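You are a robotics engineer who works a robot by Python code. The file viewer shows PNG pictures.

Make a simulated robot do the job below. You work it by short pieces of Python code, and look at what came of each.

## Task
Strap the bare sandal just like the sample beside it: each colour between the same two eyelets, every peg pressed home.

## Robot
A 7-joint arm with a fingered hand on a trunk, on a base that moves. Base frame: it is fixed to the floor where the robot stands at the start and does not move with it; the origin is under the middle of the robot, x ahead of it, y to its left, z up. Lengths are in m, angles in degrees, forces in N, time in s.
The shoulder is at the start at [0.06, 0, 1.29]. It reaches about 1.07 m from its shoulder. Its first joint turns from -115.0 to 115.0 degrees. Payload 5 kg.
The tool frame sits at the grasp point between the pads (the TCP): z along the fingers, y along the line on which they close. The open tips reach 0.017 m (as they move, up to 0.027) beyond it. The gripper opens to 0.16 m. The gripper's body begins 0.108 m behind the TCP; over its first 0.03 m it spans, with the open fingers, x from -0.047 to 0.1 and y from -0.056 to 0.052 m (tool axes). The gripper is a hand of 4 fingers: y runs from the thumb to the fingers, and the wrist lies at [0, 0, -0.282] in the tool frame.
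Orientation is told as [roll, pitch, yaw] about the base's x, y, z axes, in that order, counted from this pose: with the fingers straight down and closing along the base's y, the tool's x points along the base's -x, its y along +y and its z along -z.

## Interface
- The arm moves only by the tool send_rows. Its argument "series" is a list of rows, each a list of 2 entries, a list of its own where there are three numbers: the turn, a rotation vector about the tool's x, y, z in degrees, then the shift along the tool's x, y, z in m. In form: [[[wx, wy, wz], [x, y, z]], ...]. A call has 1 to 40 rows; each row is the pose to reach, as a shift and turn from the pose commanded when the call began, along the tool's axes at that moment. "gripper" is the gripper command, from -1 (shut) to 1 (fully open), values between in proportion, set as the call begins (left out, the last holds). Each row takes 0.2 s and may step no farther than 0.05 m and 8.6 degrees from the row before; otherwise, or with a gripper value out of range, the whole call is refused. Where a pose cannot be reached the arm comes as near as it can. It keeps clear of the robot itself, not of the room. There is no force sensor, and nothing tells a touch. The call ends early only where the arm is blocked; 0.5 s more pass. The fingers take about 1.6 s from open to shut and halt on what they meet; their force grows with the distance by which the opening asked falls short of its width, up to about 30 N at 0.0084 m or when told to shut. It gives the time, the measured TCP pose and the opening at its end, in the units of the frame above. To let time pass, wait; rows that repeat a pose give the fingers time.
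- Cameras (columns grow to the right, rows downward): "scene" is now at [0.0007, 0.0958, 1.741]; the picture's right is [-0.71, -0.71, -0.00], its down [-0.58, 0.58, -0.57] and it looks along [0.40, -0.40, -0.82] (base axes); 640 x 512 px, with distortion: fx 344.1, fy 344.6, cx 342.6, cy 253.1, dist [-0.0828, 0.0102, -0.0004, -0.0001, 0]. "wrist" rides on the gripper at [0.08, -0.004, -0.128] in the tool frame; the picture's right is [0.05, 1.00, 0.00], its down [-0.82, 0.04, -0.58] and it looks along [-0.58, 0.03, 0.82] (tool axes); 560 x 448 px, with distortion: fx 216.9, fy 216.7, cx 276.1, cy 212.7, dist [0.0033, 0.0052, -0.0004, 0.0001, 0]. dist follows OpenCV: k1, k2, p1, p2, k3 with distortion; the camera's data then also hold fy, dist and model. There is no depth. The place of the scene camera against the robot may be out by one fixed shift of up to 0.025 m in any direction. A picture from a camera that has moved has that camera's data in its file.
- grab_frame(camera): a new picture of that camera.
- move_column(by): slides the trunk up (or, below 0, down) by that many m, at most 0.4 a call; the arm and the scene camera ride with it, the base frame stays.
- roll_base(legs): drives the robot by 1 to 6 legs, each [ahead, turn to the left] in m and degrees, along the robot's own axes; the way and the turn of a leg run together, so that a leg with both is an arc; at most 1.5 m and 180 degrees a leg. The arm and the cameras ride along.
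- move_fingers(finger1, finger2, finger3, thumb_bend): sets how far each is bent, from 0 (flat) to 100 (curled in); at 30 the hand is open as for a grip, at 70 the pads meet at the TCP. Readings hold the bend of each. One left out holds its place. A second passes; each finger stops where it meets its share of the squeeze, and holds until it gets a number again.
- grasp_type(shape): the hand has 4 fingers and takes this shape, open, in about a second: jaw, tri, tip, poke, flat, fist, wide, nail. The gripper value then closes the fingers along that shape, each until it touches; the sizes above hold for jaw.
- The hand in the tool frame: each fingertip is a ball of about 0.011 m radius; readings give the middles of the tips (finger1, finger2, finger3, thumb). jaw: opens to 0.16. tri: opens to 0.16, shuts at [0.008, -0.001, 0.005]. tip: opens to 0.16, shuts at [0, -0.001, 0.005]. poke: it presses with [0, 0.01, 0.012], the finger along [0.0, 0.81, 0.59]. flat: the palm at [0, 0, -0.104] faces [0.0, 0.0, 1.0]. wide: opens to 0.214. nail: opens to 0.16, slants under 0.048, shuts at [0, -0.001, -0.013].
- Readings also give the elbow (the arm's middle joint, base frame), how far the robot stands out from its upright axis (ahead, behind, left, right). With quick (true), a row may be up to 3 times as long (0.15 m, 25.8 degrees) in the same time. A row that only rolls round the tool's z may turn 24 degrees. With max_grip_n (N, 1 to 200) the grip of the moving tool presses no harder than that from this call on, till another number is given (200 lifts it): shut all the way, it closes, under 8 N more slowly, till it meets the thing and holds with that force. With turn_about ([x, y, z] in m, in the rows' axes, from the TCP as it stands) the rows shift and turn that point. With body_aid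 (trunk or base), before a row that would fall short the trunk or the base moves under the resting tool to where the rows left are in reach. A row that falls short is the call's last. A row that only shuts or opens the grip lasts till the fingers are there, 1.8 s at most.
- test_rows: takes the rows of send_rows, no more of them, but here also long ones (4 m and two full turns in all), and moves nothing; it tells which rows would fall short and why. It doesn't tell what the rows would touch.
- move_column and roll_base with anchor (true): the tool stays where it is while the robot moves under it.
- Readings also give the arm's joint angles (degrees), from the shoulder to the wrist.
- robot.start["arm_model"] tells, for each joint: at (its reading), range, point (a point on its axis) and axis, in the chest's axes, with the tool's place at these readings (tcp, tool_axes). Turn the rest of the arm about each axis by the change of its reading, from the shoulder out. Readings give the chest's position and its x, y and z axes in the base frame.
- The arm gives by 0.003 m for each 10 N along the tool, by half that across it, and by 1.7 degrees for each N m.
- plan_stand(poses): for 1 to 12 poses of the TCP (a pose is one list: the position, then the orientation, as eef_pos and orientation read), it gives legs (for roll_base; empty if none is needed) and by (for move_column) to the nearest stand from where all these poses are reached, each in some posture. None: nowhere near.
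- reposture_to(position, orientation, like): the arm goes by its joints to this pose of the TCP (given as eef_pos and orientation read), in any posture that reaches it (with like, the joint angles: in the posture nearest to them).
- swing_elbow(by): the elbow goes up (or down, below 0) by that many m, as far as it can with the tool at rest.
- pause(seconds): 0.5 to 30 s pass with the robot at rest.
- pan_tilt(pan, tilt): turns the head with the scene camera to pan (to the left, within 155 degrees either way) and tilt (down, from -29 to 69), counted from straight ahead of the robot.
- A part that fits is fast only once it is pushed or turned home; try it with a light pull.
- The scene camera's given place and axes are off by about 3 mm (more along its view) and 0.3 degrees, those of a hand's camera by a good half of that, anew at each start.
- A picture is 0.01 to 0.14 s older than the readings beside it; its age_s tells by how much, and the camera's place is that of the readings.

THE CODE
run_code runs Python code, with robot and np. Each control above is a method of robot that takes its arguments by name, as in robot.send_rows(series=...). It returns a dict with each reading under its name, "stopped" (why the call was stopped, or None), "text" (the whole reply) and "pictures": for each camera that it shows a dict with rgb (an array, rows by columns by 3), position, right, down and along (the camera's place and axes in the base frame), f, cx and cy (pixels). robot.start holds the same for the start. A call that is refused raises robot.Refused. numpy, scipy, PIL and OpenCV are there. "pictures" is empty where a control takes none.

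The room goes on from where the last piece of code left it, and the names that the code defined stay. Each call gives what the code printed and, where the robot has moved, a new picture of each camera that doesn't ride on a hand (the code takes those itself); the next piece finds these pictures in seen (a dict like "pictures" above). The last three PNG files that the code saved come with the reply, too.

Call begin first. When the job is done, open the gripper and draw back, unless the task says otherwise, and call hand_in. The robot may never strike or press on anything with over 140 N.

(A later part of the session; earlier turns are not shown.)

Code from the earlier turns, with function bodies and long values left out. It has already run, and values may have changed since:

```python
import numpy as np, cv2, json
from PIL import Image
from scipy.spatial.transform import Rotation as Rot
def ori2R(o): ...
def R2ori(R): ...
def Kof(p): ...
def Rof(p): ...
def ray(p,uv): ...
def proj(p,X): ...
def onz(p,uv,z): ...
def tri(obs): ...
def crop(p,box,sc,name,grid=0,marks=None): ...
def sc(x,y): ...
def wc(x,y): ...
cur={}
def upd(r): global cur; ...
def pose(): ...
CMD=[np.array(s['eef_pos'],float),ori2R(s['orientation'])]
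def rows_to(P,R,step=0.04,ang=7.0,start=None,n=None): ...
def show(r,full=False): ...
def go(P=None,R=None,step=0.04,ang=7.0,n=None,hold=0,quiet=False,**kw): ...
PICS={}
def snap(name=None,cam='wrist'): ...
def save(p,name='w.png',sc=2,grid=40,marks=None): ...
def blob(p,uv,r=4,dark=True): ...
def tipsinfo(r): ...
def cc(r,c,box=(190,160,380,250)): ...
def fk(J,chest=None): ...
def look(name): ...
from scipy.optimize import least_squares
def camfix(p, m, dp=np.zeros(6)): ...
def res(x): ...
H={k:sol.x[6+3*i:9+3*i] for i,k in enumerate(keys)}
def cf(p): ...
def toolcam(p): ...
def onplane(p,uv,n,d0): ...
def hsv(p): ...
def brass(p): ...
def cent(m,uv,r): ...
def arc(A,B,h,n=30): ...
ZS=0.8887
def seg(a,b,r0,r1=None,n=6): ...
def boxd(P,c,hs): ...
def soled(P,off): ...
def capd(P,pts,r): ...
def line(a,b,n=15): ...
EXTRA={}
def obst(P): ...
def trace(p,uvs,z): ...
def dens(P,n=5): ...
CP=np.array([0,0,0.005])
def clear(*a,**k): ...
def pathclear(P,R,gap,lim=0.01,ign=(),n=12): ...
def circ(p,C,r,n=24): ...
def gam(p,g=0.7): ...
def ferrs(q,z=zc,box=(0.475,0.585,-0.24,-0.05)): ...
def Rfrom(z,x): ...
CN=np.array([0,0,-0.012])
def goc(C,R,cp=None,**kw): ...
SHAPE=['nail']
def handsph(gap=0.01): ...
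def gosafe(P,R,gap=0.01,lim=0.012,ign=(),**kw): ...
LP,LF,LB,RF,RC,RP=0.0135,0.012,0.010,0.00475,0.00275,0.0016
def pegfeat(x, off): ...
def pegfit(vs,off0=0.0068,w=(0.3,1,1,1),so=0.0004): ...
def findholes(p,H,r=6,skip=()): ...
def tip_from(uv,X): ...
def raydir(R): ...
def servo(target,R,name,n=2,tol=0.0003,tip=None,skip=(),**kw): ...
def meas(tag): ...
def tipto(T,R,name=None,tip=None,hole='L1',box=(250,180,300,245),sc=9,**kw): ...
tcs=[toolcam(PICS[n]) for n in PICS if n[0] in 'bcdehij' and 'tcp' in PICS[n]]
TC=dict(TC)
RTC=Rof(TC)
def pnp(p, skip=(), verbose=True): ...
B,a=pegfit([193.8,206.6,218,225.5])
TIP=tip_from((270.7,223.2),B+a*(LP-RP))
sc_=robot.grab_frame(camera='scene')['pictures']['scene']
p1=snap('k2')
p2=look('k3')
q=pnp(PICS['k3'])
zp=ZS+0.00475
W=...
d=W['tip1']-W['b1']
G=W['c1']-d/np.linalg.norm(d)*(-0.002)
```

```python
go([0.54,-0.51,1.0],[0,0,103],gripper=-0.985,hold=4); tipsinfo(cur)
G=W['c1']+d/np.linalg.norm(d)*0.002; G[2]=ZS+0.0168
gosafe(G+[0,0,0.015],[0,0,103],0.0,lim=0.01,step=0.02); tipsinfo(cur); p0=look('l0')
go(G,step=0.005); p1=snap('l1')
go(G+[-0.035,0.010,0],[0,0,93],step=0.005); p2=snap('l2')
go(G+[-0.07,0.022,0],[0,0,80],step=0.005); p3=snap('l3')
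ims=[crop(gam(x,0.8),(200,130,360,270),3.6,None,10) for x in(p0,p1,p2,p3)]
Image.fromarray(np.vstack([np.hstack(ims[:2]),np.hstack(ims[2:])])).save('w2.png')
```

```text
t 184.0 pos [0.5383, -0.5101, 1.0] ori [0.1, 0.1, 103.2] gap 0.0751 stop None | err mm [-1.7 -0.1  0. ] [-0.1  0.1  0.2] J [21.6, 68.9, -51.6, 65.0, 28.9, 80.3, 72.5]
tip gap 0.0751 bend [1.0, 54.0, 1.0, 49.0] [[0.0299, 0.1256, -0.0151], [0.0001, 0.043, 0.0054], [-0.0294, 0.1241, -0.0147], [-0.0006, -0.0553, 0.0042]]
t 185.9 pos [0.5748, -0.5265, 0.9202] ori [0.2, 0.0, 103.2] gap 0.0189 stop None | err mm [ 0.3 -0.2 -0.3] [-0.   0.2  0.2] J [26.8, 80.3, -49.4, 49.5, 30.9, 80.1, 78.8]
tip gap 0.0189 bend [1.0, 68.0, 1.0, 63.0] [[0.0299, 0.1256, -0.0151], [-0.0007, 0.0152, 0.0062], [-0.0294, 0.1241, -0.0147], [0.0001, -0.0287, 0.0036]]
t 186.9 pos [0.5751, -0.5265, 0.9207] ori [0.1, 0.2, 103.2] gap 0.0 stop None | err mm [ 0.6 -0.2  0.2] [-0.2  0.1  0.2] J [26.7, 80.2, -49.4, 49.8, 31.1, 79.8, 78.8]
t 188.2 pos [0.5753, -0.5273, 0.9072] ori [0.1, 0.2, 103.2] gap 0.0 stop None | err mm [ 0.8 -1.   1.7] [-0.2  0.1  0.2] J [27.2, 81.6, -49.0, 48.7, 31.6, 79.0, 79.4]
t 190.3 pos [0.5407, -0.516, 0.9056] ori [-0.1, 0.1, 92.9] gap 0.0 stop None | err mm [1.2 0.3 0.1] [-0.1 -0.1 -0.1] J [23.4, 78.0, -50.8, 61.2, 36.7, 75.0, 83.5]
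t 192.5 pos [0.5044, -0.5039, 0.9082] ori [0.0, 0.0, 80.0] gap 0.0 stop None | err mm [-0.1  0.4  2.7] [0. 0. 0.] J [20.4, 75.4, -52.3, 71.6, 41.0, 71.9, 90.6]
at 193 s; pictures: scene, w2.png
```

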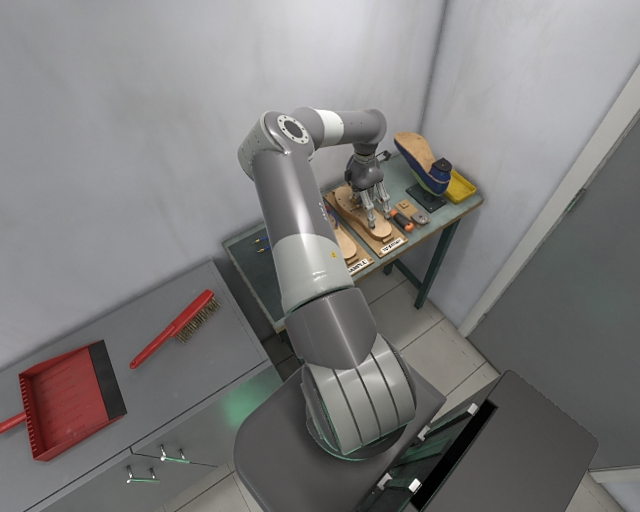

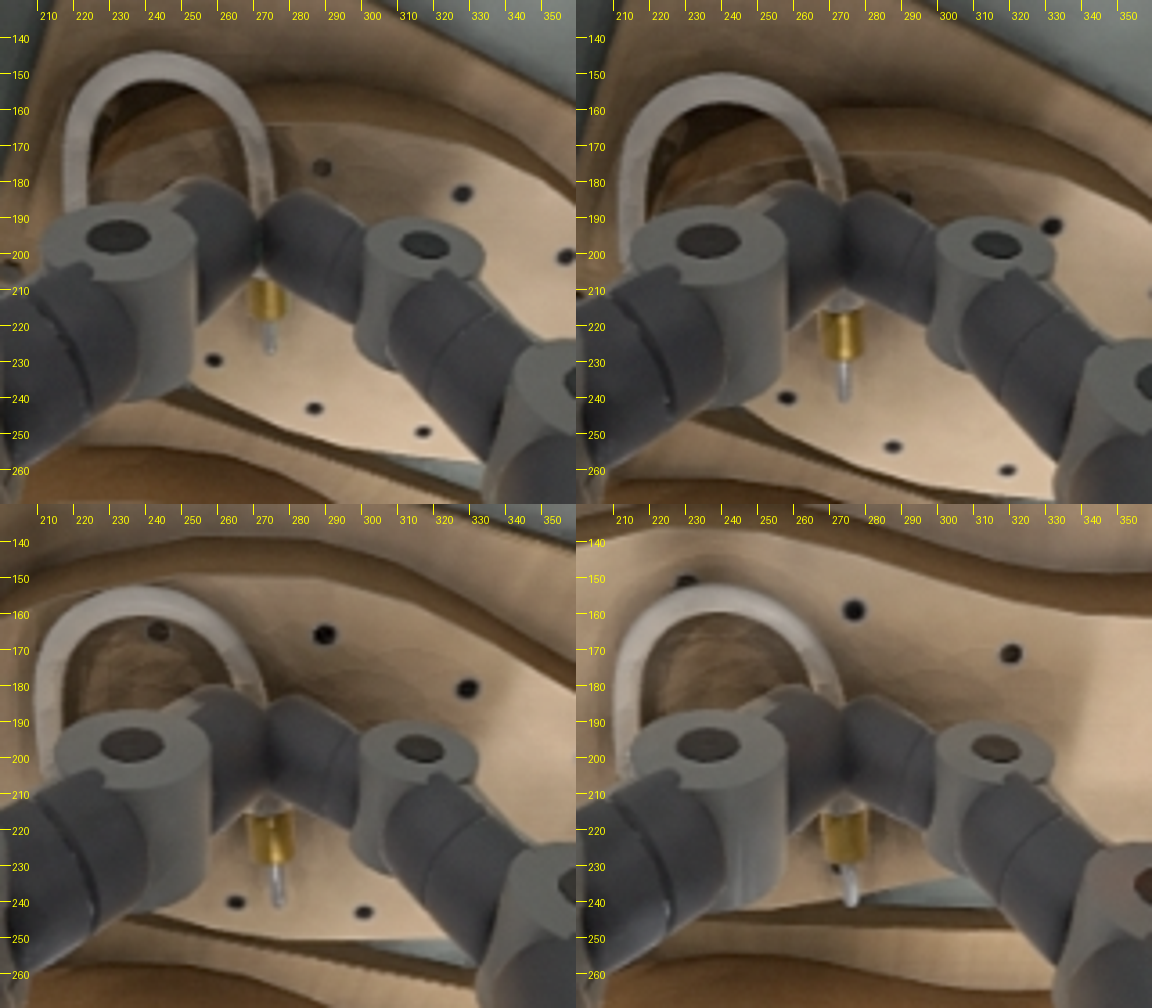

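```python
go(G+[-0.075,0.012,0],[0,0,82],step=0.005)
go(gripper=-0.8,hold=1); go(CMD[0]+[0,0,0.03],step=0.015); p1=snap('l4'); 
go([0.50,-0.50,0.945],[0,15,84],gripper=-0.55); p2=look('l5')
Image.fromarray(np.hstack([crop(gam(x,0.8),(190,110,350,270),4,None,10) for x in(p1,p2)])).save('w2.png')
```

```text
t 193.6 pos [0.4995, -0.5141, 0.9066] ori [-0.1, 0.0, 82.1] gap 0.0 stop None | err mm [0.  0.2 1.1] [-0.  -0.1  0.1] J [22.1, 75.6, -51.9, 70.2, 40.2, 72.3, 88.2]
t 195.3 pos [0.4992, -0.5143, 0.907] ori [0.0, 0.0, 82.1] gap 0.0175 stop None | err mm [-0.3 -0.   1.5] [0.  0.  0.1] J [22.1, 75.6, -51.9, 70.3, 40.3, 72.1, 88.2]
t 196.5 pos [0.4995, -0.5132, 0.9358] ori [0.0, 0.0, 82.3] gap 0.0155 stop None | err mm [0.  1.1 0.3] [0.  0.  0.3] J [21.3, 72.9, -52.8, 71.3, 38.0, 74.3, 87.9]
t 197.6 pos [0.4994, -0.4999, 0.9447] ori [-0.1, 15.0, 84.1] gap 0.0355 stop None | err mm [-0.6  0.1 -0.3] [-0.  -0.1  0.1] J [7.4, 71.9, -58.7, 86.2, 48.0, 55.1, 91.3]
t 198.2 pos [0.5006, -0.5003, 0.9446] ori [0.0, 15.0, 84.1] gap 0.0355 stop None | err mm [ 0.6 -0.3 -0.4] [-0.  -0.   0.1] J [7.3, 71.9, -58.7, 86.2, 47.9, 55.1, 91.3]
at 198 s; pictures: scene, w2.png
```

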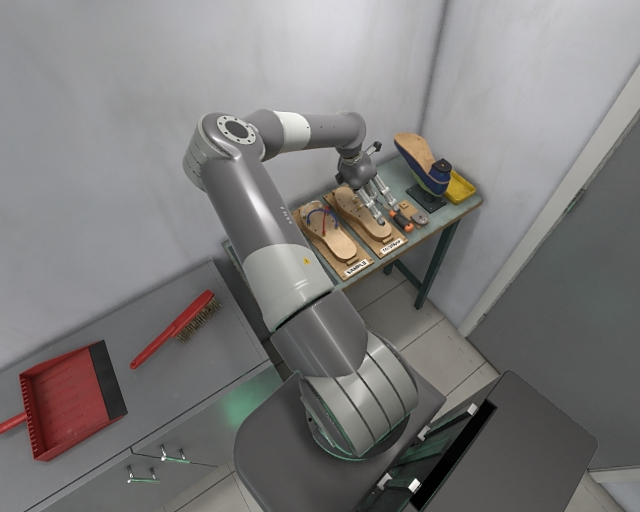

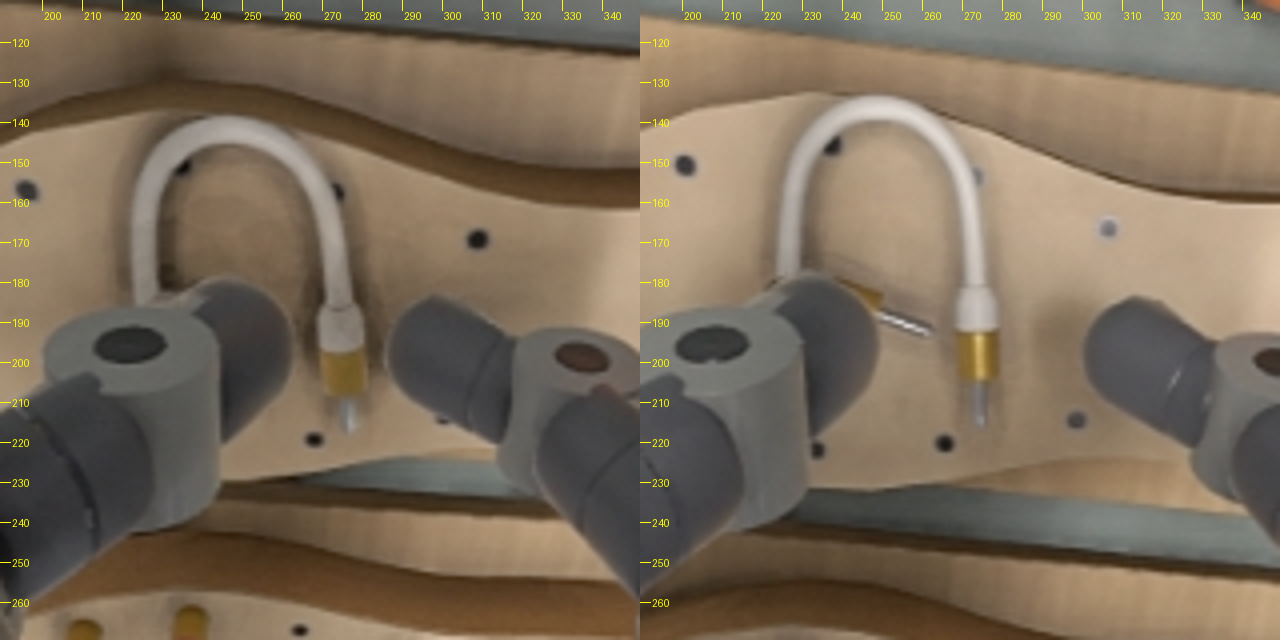

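```python
q=pnp(PICS['l5'],('R2','R3'))
tp=onz(q,(274.2,216),zp); bt=onz(q,(273.3,181),zp); av=(tp-bt)/np.linalg.norm(tp-bt); yw=np.degrees(np.arctan2(av[1],av[0]))
FB=tp-av*LP; print(yw,np.linalg.norm(tp-bt),FB, onz(q,(274,204),zp))
for k in ('blueP','blueC','redC'): EXTRA.pop(k,None)
Rw=ori2R([0,-27,yw+1.5])
def Cp(s,h=0.0115): c=FB-av*s; c[2]=ZS+h; return c
print(clear(Cp(0.032)-Rw@CP,Rw,0.018,0.03)); print(clear(Cp(0.010)-Rw@CP,Rw,0.018,0.03))
print(robot.test_rows(series=rows_to(Cp(0.032)-Rw@CP,Rw))['text'])
```

```text
pnp ['R4', 'R1', 'L4', 'L3'] d mm [-0.77 -1.53 -0.11] deg [0.01 0.06 0.08] max res 0.19
88.28961699883025 0.03427477910763612 [ 0.50119763 -0.48376855  0.89345   ] [ 0.5011334  -0.48246747  0.89345   ]
[(-0.6, 'th', 'sole'), (-0.4, 'f2', 'sole'), (5.3, 'f1', 'handle'), (14.9, 'cam', 'shoe'), (15.7, 'f1', 'boards'), (16.8, 'f3', 'sole'), (22.6, 'f1', 'sole'), (23.0, 'f1', 'bench'), (25.1, 'th', 'boards'), (25.3, 'f2', 'boards')]
[(-0.6, 'th', 'sole'), (-0.4, 'f2', 'sole'), (0.7, 'f1', 'sole'), (15.3, 'f1', 'boards'), (16.8, 'f3', 'sole'), (22.3, 'f1', 'handle'), (23.0, 'f1', 'bench'), (25.1, 'th', 'boards'), (25.3, 'f2', 'boards')]
every row is in reach
fingertips at the last pose, as now bent (base frame): [[0.376, -0.551, 0.904], [0.472, -0.515, 0.898], [0.377, -0.497, 0.932], [0.531, -0.516, 0.901]]
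at 198 s; pictures: scene
```

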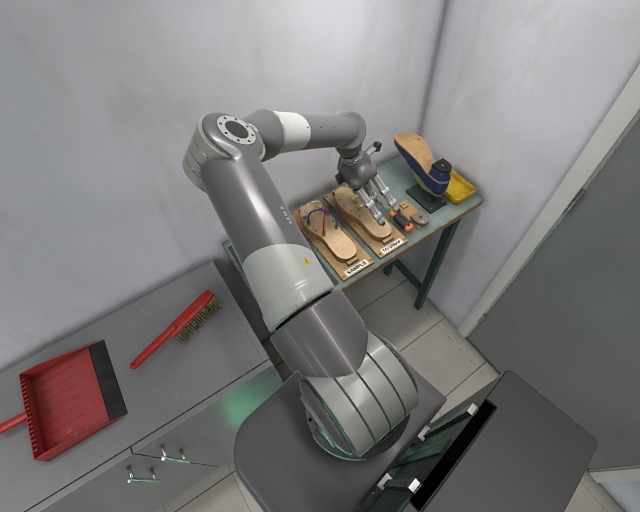

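```python
R10=ori2R([0,-8,yw])
goc(Cp(0.038,0.03),R10,CP,gripper=-0.8,hold=3); tipsinfo(cur)
goc(Cp(0.038,0.0135),R10,CP,step=0.006); p0=snap('m0')
goc(Cp(0.006,0.0135),R10,CP,step=0.004); p1=snap('m1')
goc(Cp(0.010,0.0135),Rw,CP,ang=4); p2=look('m2')
Image.fromarray(np.hstack([crop(gam(x,0.8),(200,130,320,260),3.8,None,10) for x in(p0,p1,p2)])).save('w2.png')
```

```text
t 200.1 pos [0.4999, -0.5218, 0.9232] ori [0.2, -7.8, 88.3] gap 0.0164 stop None | err mm [-0.1  0.6 -0.5] [-0.2  0.2  0. ] J [29.6, 77.1, -49.4, 58.9, 32.1, 85.8, 80.5]
tip gap 0.0164 bend [1.0, 66.0, 5.0, 66.0] [[0.0301, 0.125, -0.0148], [0.0006, 0.0178, 0.0061], [-0.0298, 0.1193, -0.0089], [0.0001, -0.0211, 0.0038]]
t 201.0 pos [0.5018, -0.5218, 0.9076] ori [0.2, -7.8, 88.3] gap 0.0165 stop None | err mm [1.8 0.6 0.4] [-0.2  0.2  0. ] J [29.9, 78.5, -48.8, 58.2, 33.1, 84.6, 81.0]
t 203.2 pos [0.5019, -0.4924, 0.9089] ori [0.1, -7.8, 88.2] gap 0.0159 stop None | err mm [ 0.9 -1.9  1.7] [-0.2  0.1 -0.1] J [25.5, 75.5, -48.4, 66.5, 35.2, 80.6, 80.5]
t 204.8 pos [0.5012, -0.497, 0.908] ori [0.1, -27.0, 89.9] gap 0.0175 stop None | err mm [ 0.3 -1.   1.3] [0.  0.1 0.2] J [45.1, 89.2, -42.6, 28.1, 17.9, 116.8, 74.7]
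t 205.4 pos [0.502, -0.4966, 0.9087] ori [0.0, -27.0, 89.7] gap 0.0174 stop None | err mm [ 1.1 -0.6  2. ] [ 0.   0.  -0.1] J [44.9, 89.0, -42.5, 28.9, 18.1, 116.5, 74.6]
at 205 s; pictures: scene, w2.png
```

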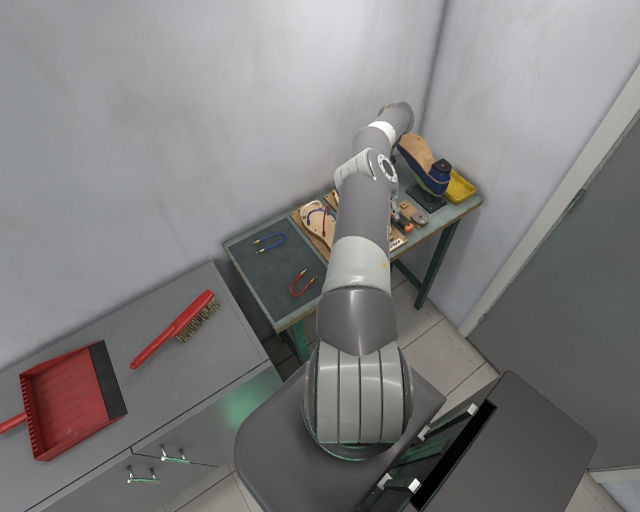

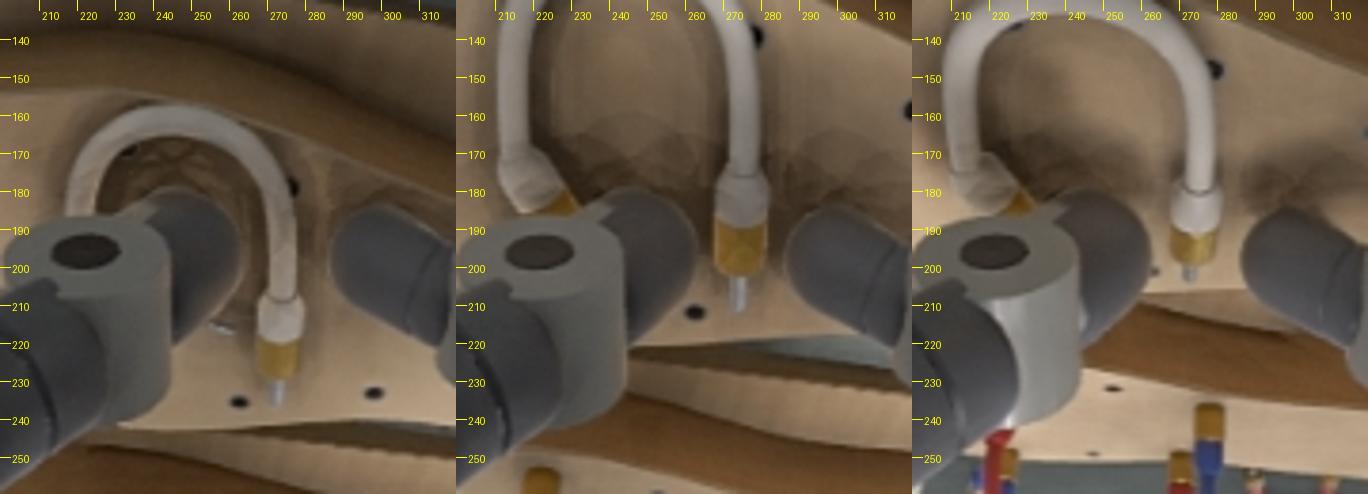

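```python
go(CMD[0]+[0,0,0.012],step=0.006)
go([0.515,-0.49,0.95],[0,20,125],gripper=-0.4,hold=2); p2=look('m3'); q=pnp(p2,('R2','R3'))
crop(gam(p2,0.8),(210,110,350,250),7,'w2.png',10)
```

```text
t 206.3 pos [0.5018, -0.4959, 0.919] ori [0.1, -27.0, 89.7] gap 0.0174 stop None | err mm [0.9 0.1 0.3] [ 0.   0.1 -0. ] J [44.5, 87.8, -42.6, 29.9, 17.5, 117.2, 74.1]
t 208.7 pos [0.5155, -0.4899, 0.9508] ori [0.0, 20.1, 125.0] gap 0.0487 stop None | err mm [0.5 0.1 0.8] [-0.1 -0.1  0. ] J [17.2, 57.0, -39.2, 96.5, 58.7, 32.3, 41.9]
t 209.3 pos [0.5154, -0.4899, 0.9508] ori [-0.2, 19.9, 124.9] gap 0.0487 stop None | err mm [0.4 0.1 0.8] [ 0.2 -0.1 -0. ] J [17.2, 57.1, -39.2, 96.5, 58.7, 32.4, 41.9]
  pnp ['R1', 'L4', 'L3', 'L1'] d mm [-0.66 -1.84 -0.44] deg [-0.04  0.05 -0.02] max res 0.06
at 209 s; pictures: scene, w2.png
```

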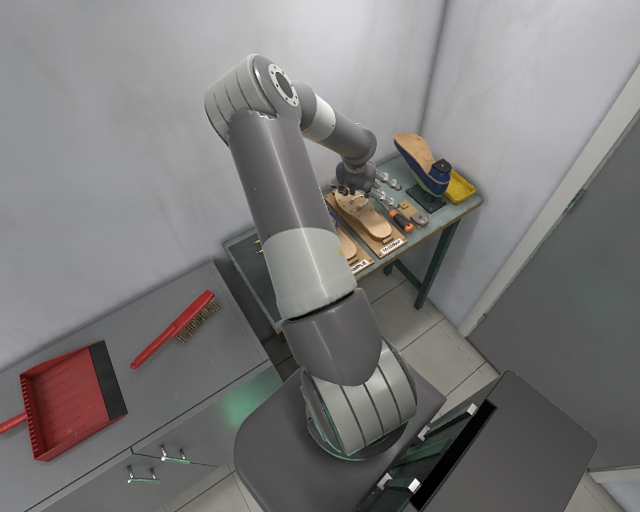

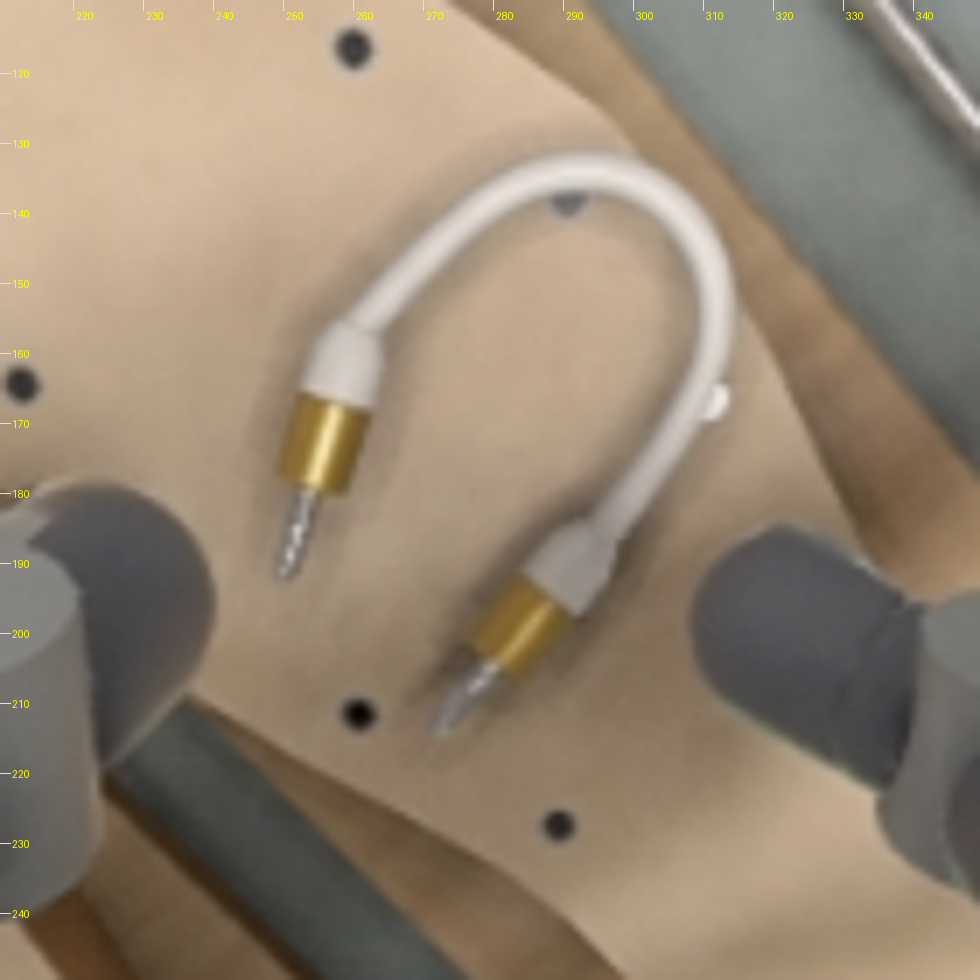

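```python
tp=onz(q,(272,214.5),zp); bt=onz(q,(295,185.5),zp); av=(tp-bt)/np.linalg.norm(tp-bt); yw=np.degrees(np.arctan2(av[1],av[0]))
FB=tp-av*LP; print(yw,np.linalg.norm(tp-bt),FB, onz(q,(280,204.7),zp))
Rw=ori2R([0,-27,yw+1.5]); OFF=np.array([0.0005,0.001,0])
goc(Cp(0.010,0.03)+Rw[:,1]*0.002+OFF,Rw,CP,gripper=-0.81,hold=3); tipsinfo(cur); p0=look('n0')
goc(Cp(0.010,0.0105)+Rw[:,1]*0.002+OFF,Rw,CP,step=0.004); p1=look('n1'); q=pnp(p1,('R2','R3'))
print('peg in tool',(q['R'].T@(FB-av*0.010-q['P'])*1000).round(1))
Image.fromarray(np.hstack([crop(gam(x,0.8),(200,130,320,260),5,None,10) for x in(p0,p1)])).save('w2.png')
```

```text
90.17568269184432 0.03588192703354821 [ 0.50049927 -0.48302867  0.89345   ] [ 0.50032158 -0.48206679  0.89345   ]
t 211.9 pos [0.4997, -0.4961, 0.9233] ori [0.2, -27.0, 91.8] gap 0.0158 stop None | err mm [ 0.6 -1.7  0.1] [-0.   0.2  0.2] J [44.0, 87.2, -42.4, 30.7, 16.1, 117.6, 72.0]
tip gap 0.0158 bend [2.0, 66.0, 2.0, 66.0] [[0.0298, 0.1236, -0.0146], [-0.0001, 0.0182, 0.006], [-0.03, 0.1251, -0.0151], [0.0004, -0.02, 0.0039]]
t 212.5 pos [0.4999, -0.4956, 0.9234] ori [-0.1, -27.0, 91.9] gap 0.0158 stop None | err mm [ 0.8 -1.2  0.2] [ 0.  -0.1  0.2] J [44.0, 87.2, -42.3, 30.7, 16.1, 117.5, 71.9]
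t 213.9 pos [0.4998, -0.493, 0.9075] ori [-0.4, -27.0, 92.2] gap 0.0159 stop None | err mm [0.7 1.4 3.8] [ 0.  -0.4  0.3] J [45.1, 89.4, -41.9, 27.9, 16.9, 116.8, 73.0]
t 214.5 pos [0.4994, -0.493, 0.9074] ori [-0.4, -27.1, 92.1] gap 0.0166 stop None | err mm [0.3 1.4 3.7] [ 0.1 -0.4  0.2] J [45.1, 89.4, -41.8, 28.0, 16.9, 116.8, 72.9]
  pnp ['L1'] d mm [ 0.09 -0.54 -1.59] deg [-0.02  0.04 -0.03] max res 0.02
peg in tool [ 5.2 -1.  11.2]
at 214 s; pictures: scene, w2.png
```

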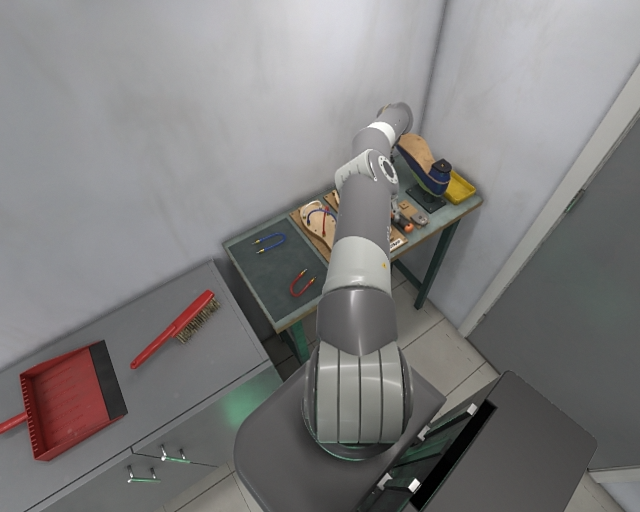

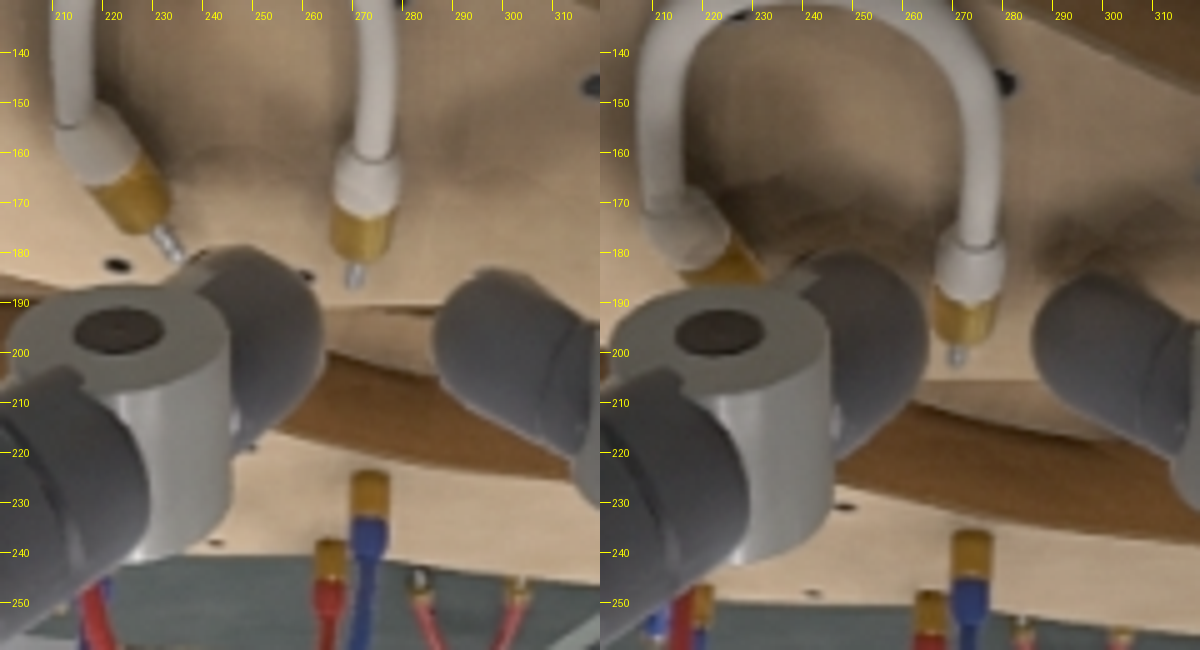

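```python
go(CMD[0]+[0,0,0.0015]-Rw[:,1]*0.0015,gripper=-0.945,max_grip_n=4,hold=4); tipsinfo(cur); p0=snap('n2')
go(CMD[0]+[0,0,0.02],step=0.005); tipsinfo(cur); p1=snap('n3'); p2=look('n4'); tipsinfo(cur)
Image.fromarray(np.hstack([crop(gam(x,0.8),(200,130,320,260),3.8,None,10) for x in(p0,p1,p2)])).save('w2.png')
```

```text
t 216.0 pos [0.5011, -0.4934, 0.9065] ori [-0.2, -27.1, 92.1] gap 0.0049 stop None | err mm [0.5 0.9 1.3] [ 0.1 -0.2  0.3] J [44.9, 89.3, -41.9, 28.0, 16.9, 116.8, 73.2]
tip gap 0.0049 bend [17.0, 71.0, 15.0, 68.0] [[0.03, 0.1073, -0.0021], [0.0002, 0.0092, 0.0052], [-0.0297, 0.1082, -0.001], [0.0002, -0.0142, 0.0033]]
t 217.4 pos [0.5002, -0.4945, 0.9259] ori [0.1, -27.0, 91.9] gap 0.0045 stop None | err mm [-0.4 -0.2  0.7] [-0.   0.1  0.3] J [44.0, 87.0, -42.1, 30.6, 15.8, 117.6, 72.0]
tip gap 0.0045 bend [2.0, 69.0, 4.0, 69.0] [[0.0296, 0.1243, -0.0152], [0.0, 0.0123, 0.0057], [-0.0297, 0.12, -0.0106], [-0.0008, -0.0151, 0.0032]]
t 218.8 pos [0.5002, -0.4945, 0.9255] ori [0.2, -27.0, 91.9] gap 0.0045 stop None | err mm [-0.4 -0.2  0.3] [-0.   0.2  0.3] J [44.1, 87.1, -42.1, 30.4, 15.7, 117.7, 72.1]
tip gap 0.0045 bend [2.0, 69.0, 1.0, 69.0] [[0.0296, 0.1243, -0.0152], [0.0, 0.0123, 0.0057], [-0.0301, 0.125, -0.0157], [-0.0008, -0.0151, 0.0032]]
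at 219 s; pictures: scene, w2.png
```

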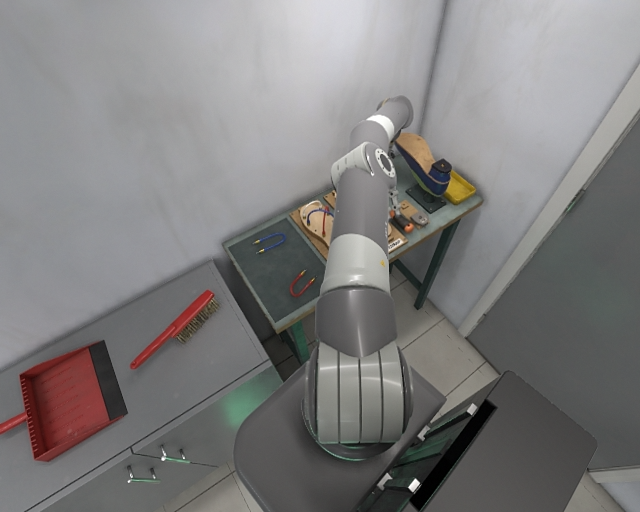

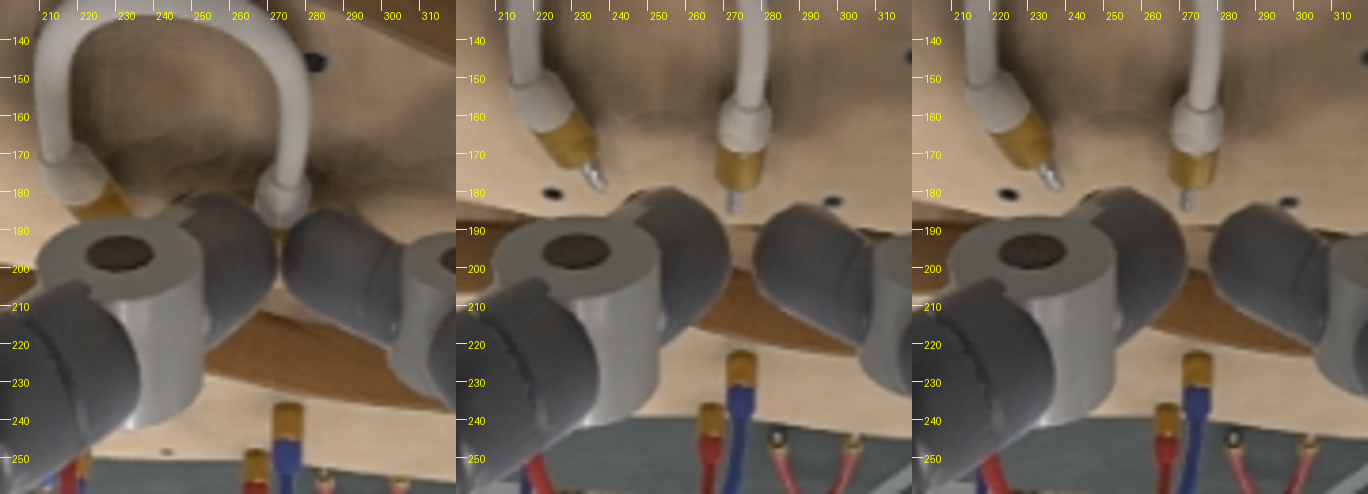

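```python
SHAPE[0]='nail'
for yaw in (171,180,188,195,202):
  for el,h in ((8,0.0255),(8,0.021),(12,0.0255),(12,0.021),(16,0.021),(20,0.017),(24,0.014)):
    R=ori2R([0,90-el,yaw]); C=H['R1']+[0,0,h]
    print(yaw,el,h,clear(C-R@np.array([0,0,-0.0055]),R,0.003,0.010))
```

```text
171 8 0.0255 [(-7.4, 'palm', 'sole'), (2.9, 'wrist', 'sole'), (5.0, 'palm', 'handle')]
171 8 0.021 [(-11.9, 'palm', 'sole'), (-1.5, 'wrist', 'sole'), (1.5, 'palm', 'handle'), (9.1, 'th', 'sole'), (9.5, 'f3', 'shaft')]
171 12 0.0255 [(1.1, 'palm', 'sole')]
171 12 0.021 [(-3.4, 'palm', 'sole'), (8.3, 'palm', 'handle')]
171 16 0.021 [(5.2, 'palm', 'sole')]
171 20 0.017 [(7.2, 'th', 'sole'), (8.8, 'f3', 'bench'), (8.9, 'f2', 'sole'), (9.8, 'palm', 'sole')]
171 24 0.014 [(4.7, 'th', 'sole'), (6.1, 'f3', 'bench'), (6.3, 'f2', 'sole')]
180 8 0.0255 [(-7.4, 'palm', 'sole'), (0.8, 'palm', 'handle')]
180 8 0.021 [(-11.9, 'palm', 'sole'), (-3.6, 'palm', 'handle'), (6.8, 'palm', 'shaft'), (7.5, 'wrist', 'handle'), (8.8, 'wrist', 'sole'), (9.1, 'th', 'sole')]
180 12 0.0255 [(1.1, 'palm', 'sole'), (8.6, 'palm', 'handle')]
180 12 0.021 [(-3.4, 'palm', 'sole'), (4.4, 'palm', 'handle')]
180 16 0.021 [(5.2, 'palm', 'sole')]
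180 20 0.017 [(7.2, 'th', 'sole'), (8.8, 'f3', 'bench'), (8.9, 'f2', 'sole'), (9.8, 'palm', 'sole')]
180 24 0.014 [(4.7, 'th', 'sole'), (6.1, 'f3', 'bench'), (6.3, 'f2', 'sole')]
188 8 0.0255 [(-7.4, 'palm', 'sole'), (4.2, 'palm', 'handle'), (7.5, 'wrist', 'handle'), (8.4, 'palm', 'block')]
188 8 0.021 [(-11.9, 'palm', 'sole'), (0.1, 'palm', 'handle'), (3.0, 'wrist', 'handle'), (4.2, 'palm', 'block'), (9.1, 'th', 'sole'), (9.5, 'palm', 'shaft')]
188 12 0.0255 [(1.1, 'palm', 'sole')]
188 12 0.021 [(-3.4, 'palm', 'sole'), (9.5, 'palm', 'handle')]
188 16 0.021 [(5.2, 'palm', 'sole')]
188 20 0.017 [(7.2, 'th', 'sole'), (8.8, 'f3', 'bench'), (9.0, 'f2', 'sole'), (9.8, 'palm', 'sole')]
188 24 0.014 [(4.7, 'th', 'sole'), (6.1, 'f3', 'bench'), (6.4, 'f2', 'sole')]
195 8 0.0255 [(-0.4, 'palm', 'sole'), (0.8, 'palm', 'handle'), (4.4, 'palm', 'block')]
195 8 0.021 [(-3.7, 'palm', 'handle'), (-2.9, 'palm', 'sole'), (0.1, 'palm', 'block'), (5.8, 'wrist', 'handle'), (8.5, 'palm', 'shaft'), (9.1, 'th', 'sole'), (9.5, 'wrist', 'block')]
195 12 0.0255 [(6.1, 'palm', 'sole')]
195 12 0.021 [(2.6, 'palm', 'sole'), (6.6, 'palm', 'handle'), (8.1, 'palm', 'block')]
195 16 0.021 [(9.5, 'palm', 'sole')]
195 20 0.017 [(7.2, 'th', 'sole'), (8.8, 'f3', 'bench'), (9.0, 'f2', 'sole')]
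195 24 0.014 [(4.7, 'th', 'sole'), (6.1, 'f3', 'bench'), (6.5, 'f2', 'sole')]
202 8 0.0255 [(-20.2, 'wrist', 'shoe'), (3.8, 'palm', 'handle'), (6.7, 'palm', 'block')]
202 8 0.021 [(-19.7, 'wrist', 'shoe'), (-0.3, 'palm', 'handle'), (2.2, 'palm', 'block'), (7.8, 'palm', 'shaft'), (8.9, 'wrist', 'block'), (9.1, 'th', 'sole')]
202 12 0.0255 [(-20.4, 'wrist', 'shoe')]
202 12 0.021 [(-20.8, 'wrist', 'shoe'), (9.1, 'palm', 'handle')]
202 16 0.021 [(-18.1, 'wrist', 'shoe')]
202 20 0.017 [(-13.5, 'wrist', 'shoe'), (7.2, 'th', 'sole'), (8.8, 'f3', 'bench'), (9.2, 'f2', 'sole')]
202 24 0.014 [(-6.5, 'wrist', 'shoe'), (4.7, 'th', 'sole'), (6.1, 'f3', 'bench'), (6.6, 'f2', 'sole')]
at 219 s; pictures: none, as the robot has not moved
```

```python
SHAPE[0]='tip'
go([0.53,-0.49,0.935],[0,10,110],gripper=-0.99,max_grip_n=200,hold=2); p=look('o0'); q=pnp(p,('R2','R3'))
qm=pnp(PICS['m3'],('R2','R3'),False)
t2=onz(qm,(250,192.3),zp); j2=onz(qm,(260.5,157),zp); a2=(t2-j2)/np.linalg.norm(t2-j2); y2=np.degrees(np.arctan2(a2[1],a2[0])); print(j2,t2,y2)
crop(gam(p,0.8),(210,110,350,250),7,'w2.png',10,marks=proj(q,[t2,j2,tp,bt]))
```

```text
t 220.7 pos [0.5306, -0.4907, 0.9357] ori [-0.1, 9.9, 109.7] gap 0.0 stop None | err mm [ 0.6 -0.7  0.7] [ 0.1 -0.1 -0.3] J [14.9, 67.6, -47.8, 82.2, 43.7, 53.6, 67.3]
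t 221.3 pos [0.5308, -0.4908, 0.9354] ori [-0.1, 9.8, 109.7] gap 0.0 stop None | err mm [ 0.8 -0.8  0.4] [ 0.2 -0.  -0.3] J [14.9, 67.6, -47.8, 82.1, 43.7, 53.7, 67.4]
  pnp ['R4', 'R1', 'L1'] d mm [-1.8  -1.34 -0.27] deg [-0.03  0.05 -0.13] max res 0.09
[ 0.54195845 -0.50638744  0.89345   ] [ 0.5304028 -0.4741928  0.89345  ] 109.74462591022879
at 221 s; pictures: scene, w2.png
```

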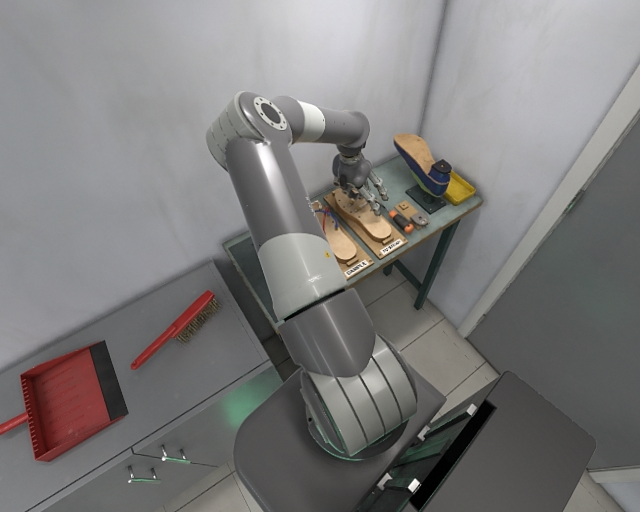

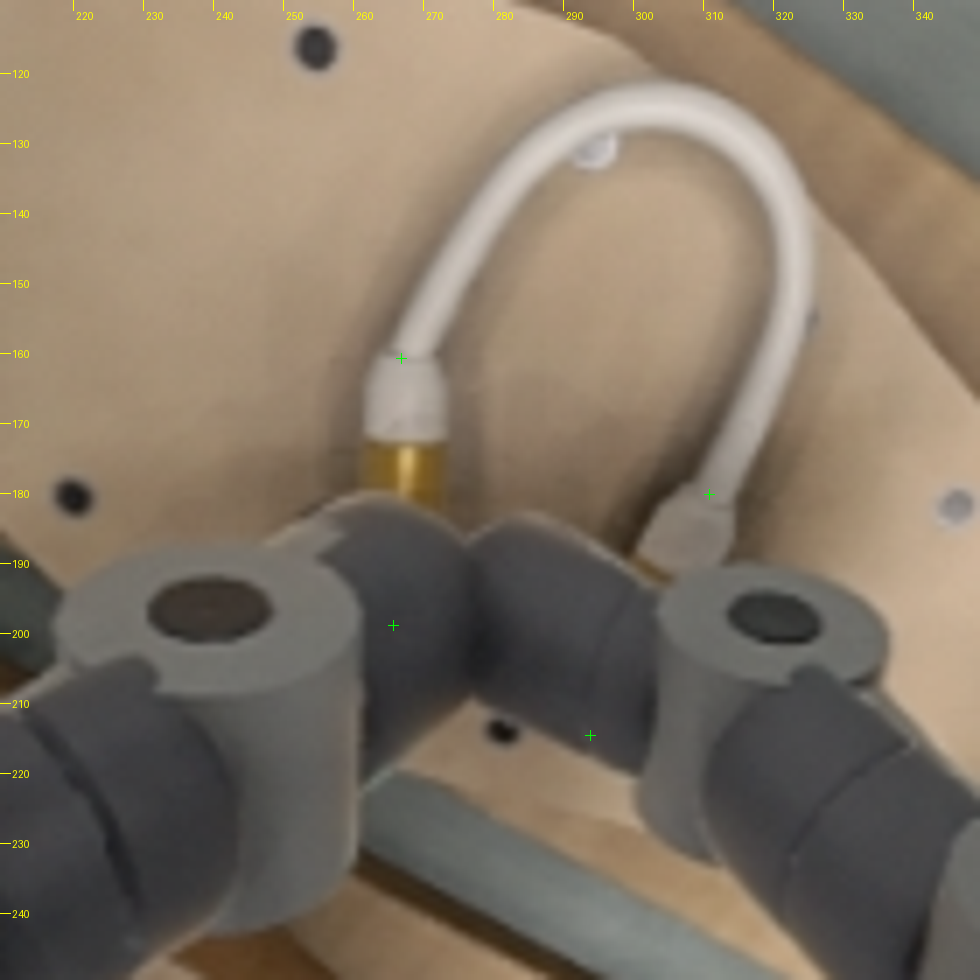

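```python
def arcrows(pts):
    P0,Rc=CMD
    return [[list(map(float,Rot.from_matrix(Rc.T@R).as_rotvec(degrees=True))),list(map(float,Rc.T@(P-P0)))] for P,R in pts]
def gopts(pts,**kw):
    r=upd(robot.send_rows(series=arcrows(pts),**kw)); CMD[0],CMD[1]=np.array(pts[-1][0]),pts[-1][1]; show(r)
    if r['stopped'] or 'short' in r['text']: print(r['text']); CMD[0],CMD[1]=pose()
    return r
def gp(h,z,out=0):
    R=ori2R([0,0,h]); P=j2+0.0165*np.array([np.cos(np.radians(h)),np.sin(np.radians(h)),0])-R[:,1]*0.002+OFF+[out,0,0]; P[2]=z; return P,R
print(clear(*gp(50,0.9075),0.0,0.015))
go(*gp(y2,0.92)); go(*gp(y2,0.9072),step=0.005); p0=snap()
gopts([gp(h,0.9072) for h in np.linspace(y2,55,12)[1:]]); p1=snap()
go(CMD[0]+[0,0,0.02],step=0.01)
go([0.51,-0.49,0.96],[0,15,90],gripper=-0.4,hold=2); p2=look('o1')
Image.fromarray(np.hstack([crop(gam(x,0.8),(210,110,340,250),3.6,None,10) for x in(p0,p1,p2)])).save('w2.png')
```

```text
[(1.2, 'f3', 'sstraps'), (1.8, 'f2', 'sole'), (1.8, 'th', 'sole'), (5.8, 'f1', 'sole'), (11.9, 'f3', 'ssole')]
t 222.2 pos [0.5383, -0.4892, 0.9197] ori [0.1, -0.2, 109.7] gap 0.0 stop None | err mm [-0.5 -0.  -0.3] [ 0.2  0.2 -0. ] J [21.2, 73.2, -46.6, 68.0, 34.0, 70.5, 68.5]
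t 223.3 pos [0.5389, -0.4892, 0.9106] ori [-0.1, 0.2, 109.5] gap 0.0 stop None | err mm [ 0.1 -0.   3.4] [-0.2 -0.2 -0.2] J [21.5, 74.1, -46.2, 67.6, 34.8, 69.6, 68.7]
t 225.9 pos [0.5533, -0.4926, 0.9106] ori [-0.2, -0.2, 54.9] gap 0.0 stop None | err mm [-0.3  0.4  3.4] [ 0.  -0.3 -0.1] J [18.4, 80.1, -56.5, 63.7, 42.7, 77.4, 119.7]
t 227.0 pos [0.5528, -0.4932, 0.9275] ori [-0.3, 0.0, 55.0] gap 0.0 stop None | err mm [-0.8 -0.2  0.3] [-0.2 -0.2 -0. ] J [17.9, 78.4, -57.0, 64.7, 41.5, 78.5, 119.2]
t 228.8 pos [0.5109, -0.4907, 0.9607] ori [0.2, 15.0, 90.0] gap 0.0472 stop None | err mm [ 0.9 -0.7  0.7] [ 0.   0.2 -0.1] J [7.4, 68.0, -55.8, 87.7, 45.4, 52.5, 87.7]
t 229.4 pos [0.5106, -0.4906, 0.9611] ori [0.1, 15.0, 89.9] gap 0.0472 stop None | err mm [ 0.6 -0.6  1.1] [ 0.   0.1 -0.1] J [7.3, 68.1, -55.9, 87.6, 45.3, 52.6, 87.8]
at 229 s; pictures: scene, w2.png
```

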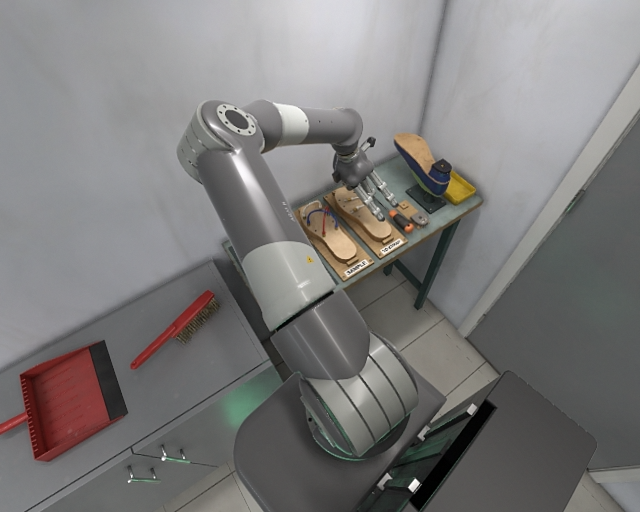

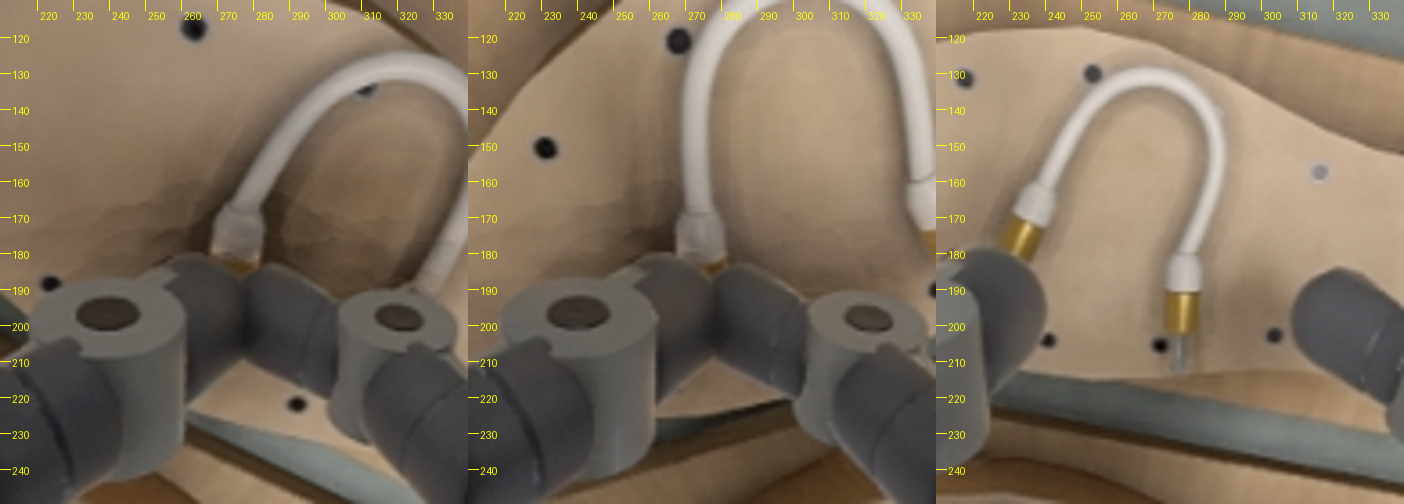

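```python
q=pnp(PICS['o1'],('R2','R3','L3'))
tp=onz(q,(277.3,213),zp); bt=onz(q,(279,179.5),zp); av=(tp-bt)/np.linalg.norm(tp-bt); yw=np.degrees(np.arctan2(av[1],av[0]))
FB=onz(q,(277.8,201.3),zp); print(yw,np.linalg.norm(tp-bt),FB,tp-av*LP)
FB=tp-av*LP
go([0.50,-0.49,1.03],[0,0,90]); r=upd(robot.grasp_type(shape='nail')); SHAPE[0]='nail'
go(gripper=-0.76,hold=8); upd(robot.pause(seconds=1.5)); tipsinfo(cur)
Rw=ori2R([0,-14,yw]); OFF=np.array([0.001,0.0014,0])
print(clear(Cp(0.012,0.012)-Rw@CN,Rw,0.019,0.02))
goc(Cp(0.012,0.03)+Rw[:,1]*0.002+OFF,Rw,CN,step=0.02); p0=look('p0'); tipsinfo(cur); q=pnp(p0,('R2','R3','L3'))
crop(gam(p0,0.8),(200,110,350,250),7,'w2.png',10,marks=proj(q,[tp,bt]))
```

```text
pnp ['R4', 'R1'] d mm [-1.39 -1.   -1.43] deg [-0.02  0.05 -0.02] max res 0.06
90.15028928860347 0.03498125334962786 [ 0.50450313 -0.47046799  0.89345   ] [ 0.50441048 -0.47131239  0.89345   ]
t 230.5 pos [0.5002, -0.4895, 1.031] ori [0.1, 0.2, 89.7] gap 0.0472 stop None | err mm [0.2 0.5 1. ] [-0.2  0.1 -0.3] J [17.4, 62.5, -54.0, 77.3, 29.6, 77.9, 81.1]
t 236.0 pos [0.4998, -0.4899, 1.031] ori [0.1, 0.2, 89.7] gap 0.0191 stop None | err mm [-0.2  0.1  1. ] [-0.2  0.1 -0.3] J [17.5, 62.5, -54.0, 77.2, 29.6, 77.9, 81.1]
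nail gap 0.0191 bend [3.0, 71.0, 2.0, 56.0] [[0.0297, 0.1213, -0.0121], [0.0003, 0.0204, -0.0122], [-0.0301, 0.1232, -0.0132], [0.0003, -0.0215, -0.0141]]
[(-19.8, 'f1', 'sole'), (-5.3, 'f3', 'sole'), (0.5, 'th', 'sole'), (1.5, 'f2', 'sole'), (5.9, 'f1', 'boards'), (13.6, 'f1', 'bench')]
t 239.3 pos [0.5032, -0.4784, 0.9072] ori [0.0, -13.8, 90.2] gap 0.0191 stop None | err mm [-0.2  0.6  0.1] [-0.2 -0.   0. ] J [29.8, 76.5, -44.2, 60.8, 29.4, 87.7, 78.3]
t 239.9 pos [0.503, -0.4802, 0.9069] ori [-0.1, -13.7, 90.2] gap 0.0191 stop None | err mm [-0.4 -1.2 -0.2] [-0.3 -0.1  0. ] J [29.8, 76.4, -44.2, 61.1, 29.6, 87.5, 78.2]
nail gap 0.0191 bend [3.0, 71.0, 2.0, 56.0] [[0.0297, 0.1213, -0.0121], [0.0003, 0.0204, -0.0122], [-0.0301, 0.1232, -0.0132], [0.0003, -0.0215, -0.0141]]
  pnp ['R4', 'R1', 'L1'] d mm [-1.34 -0.65 -0.09] deg [ 0.07 -0.06 -0.01] max res 0.05
at 240 s; pictures: scene, w2.png
```

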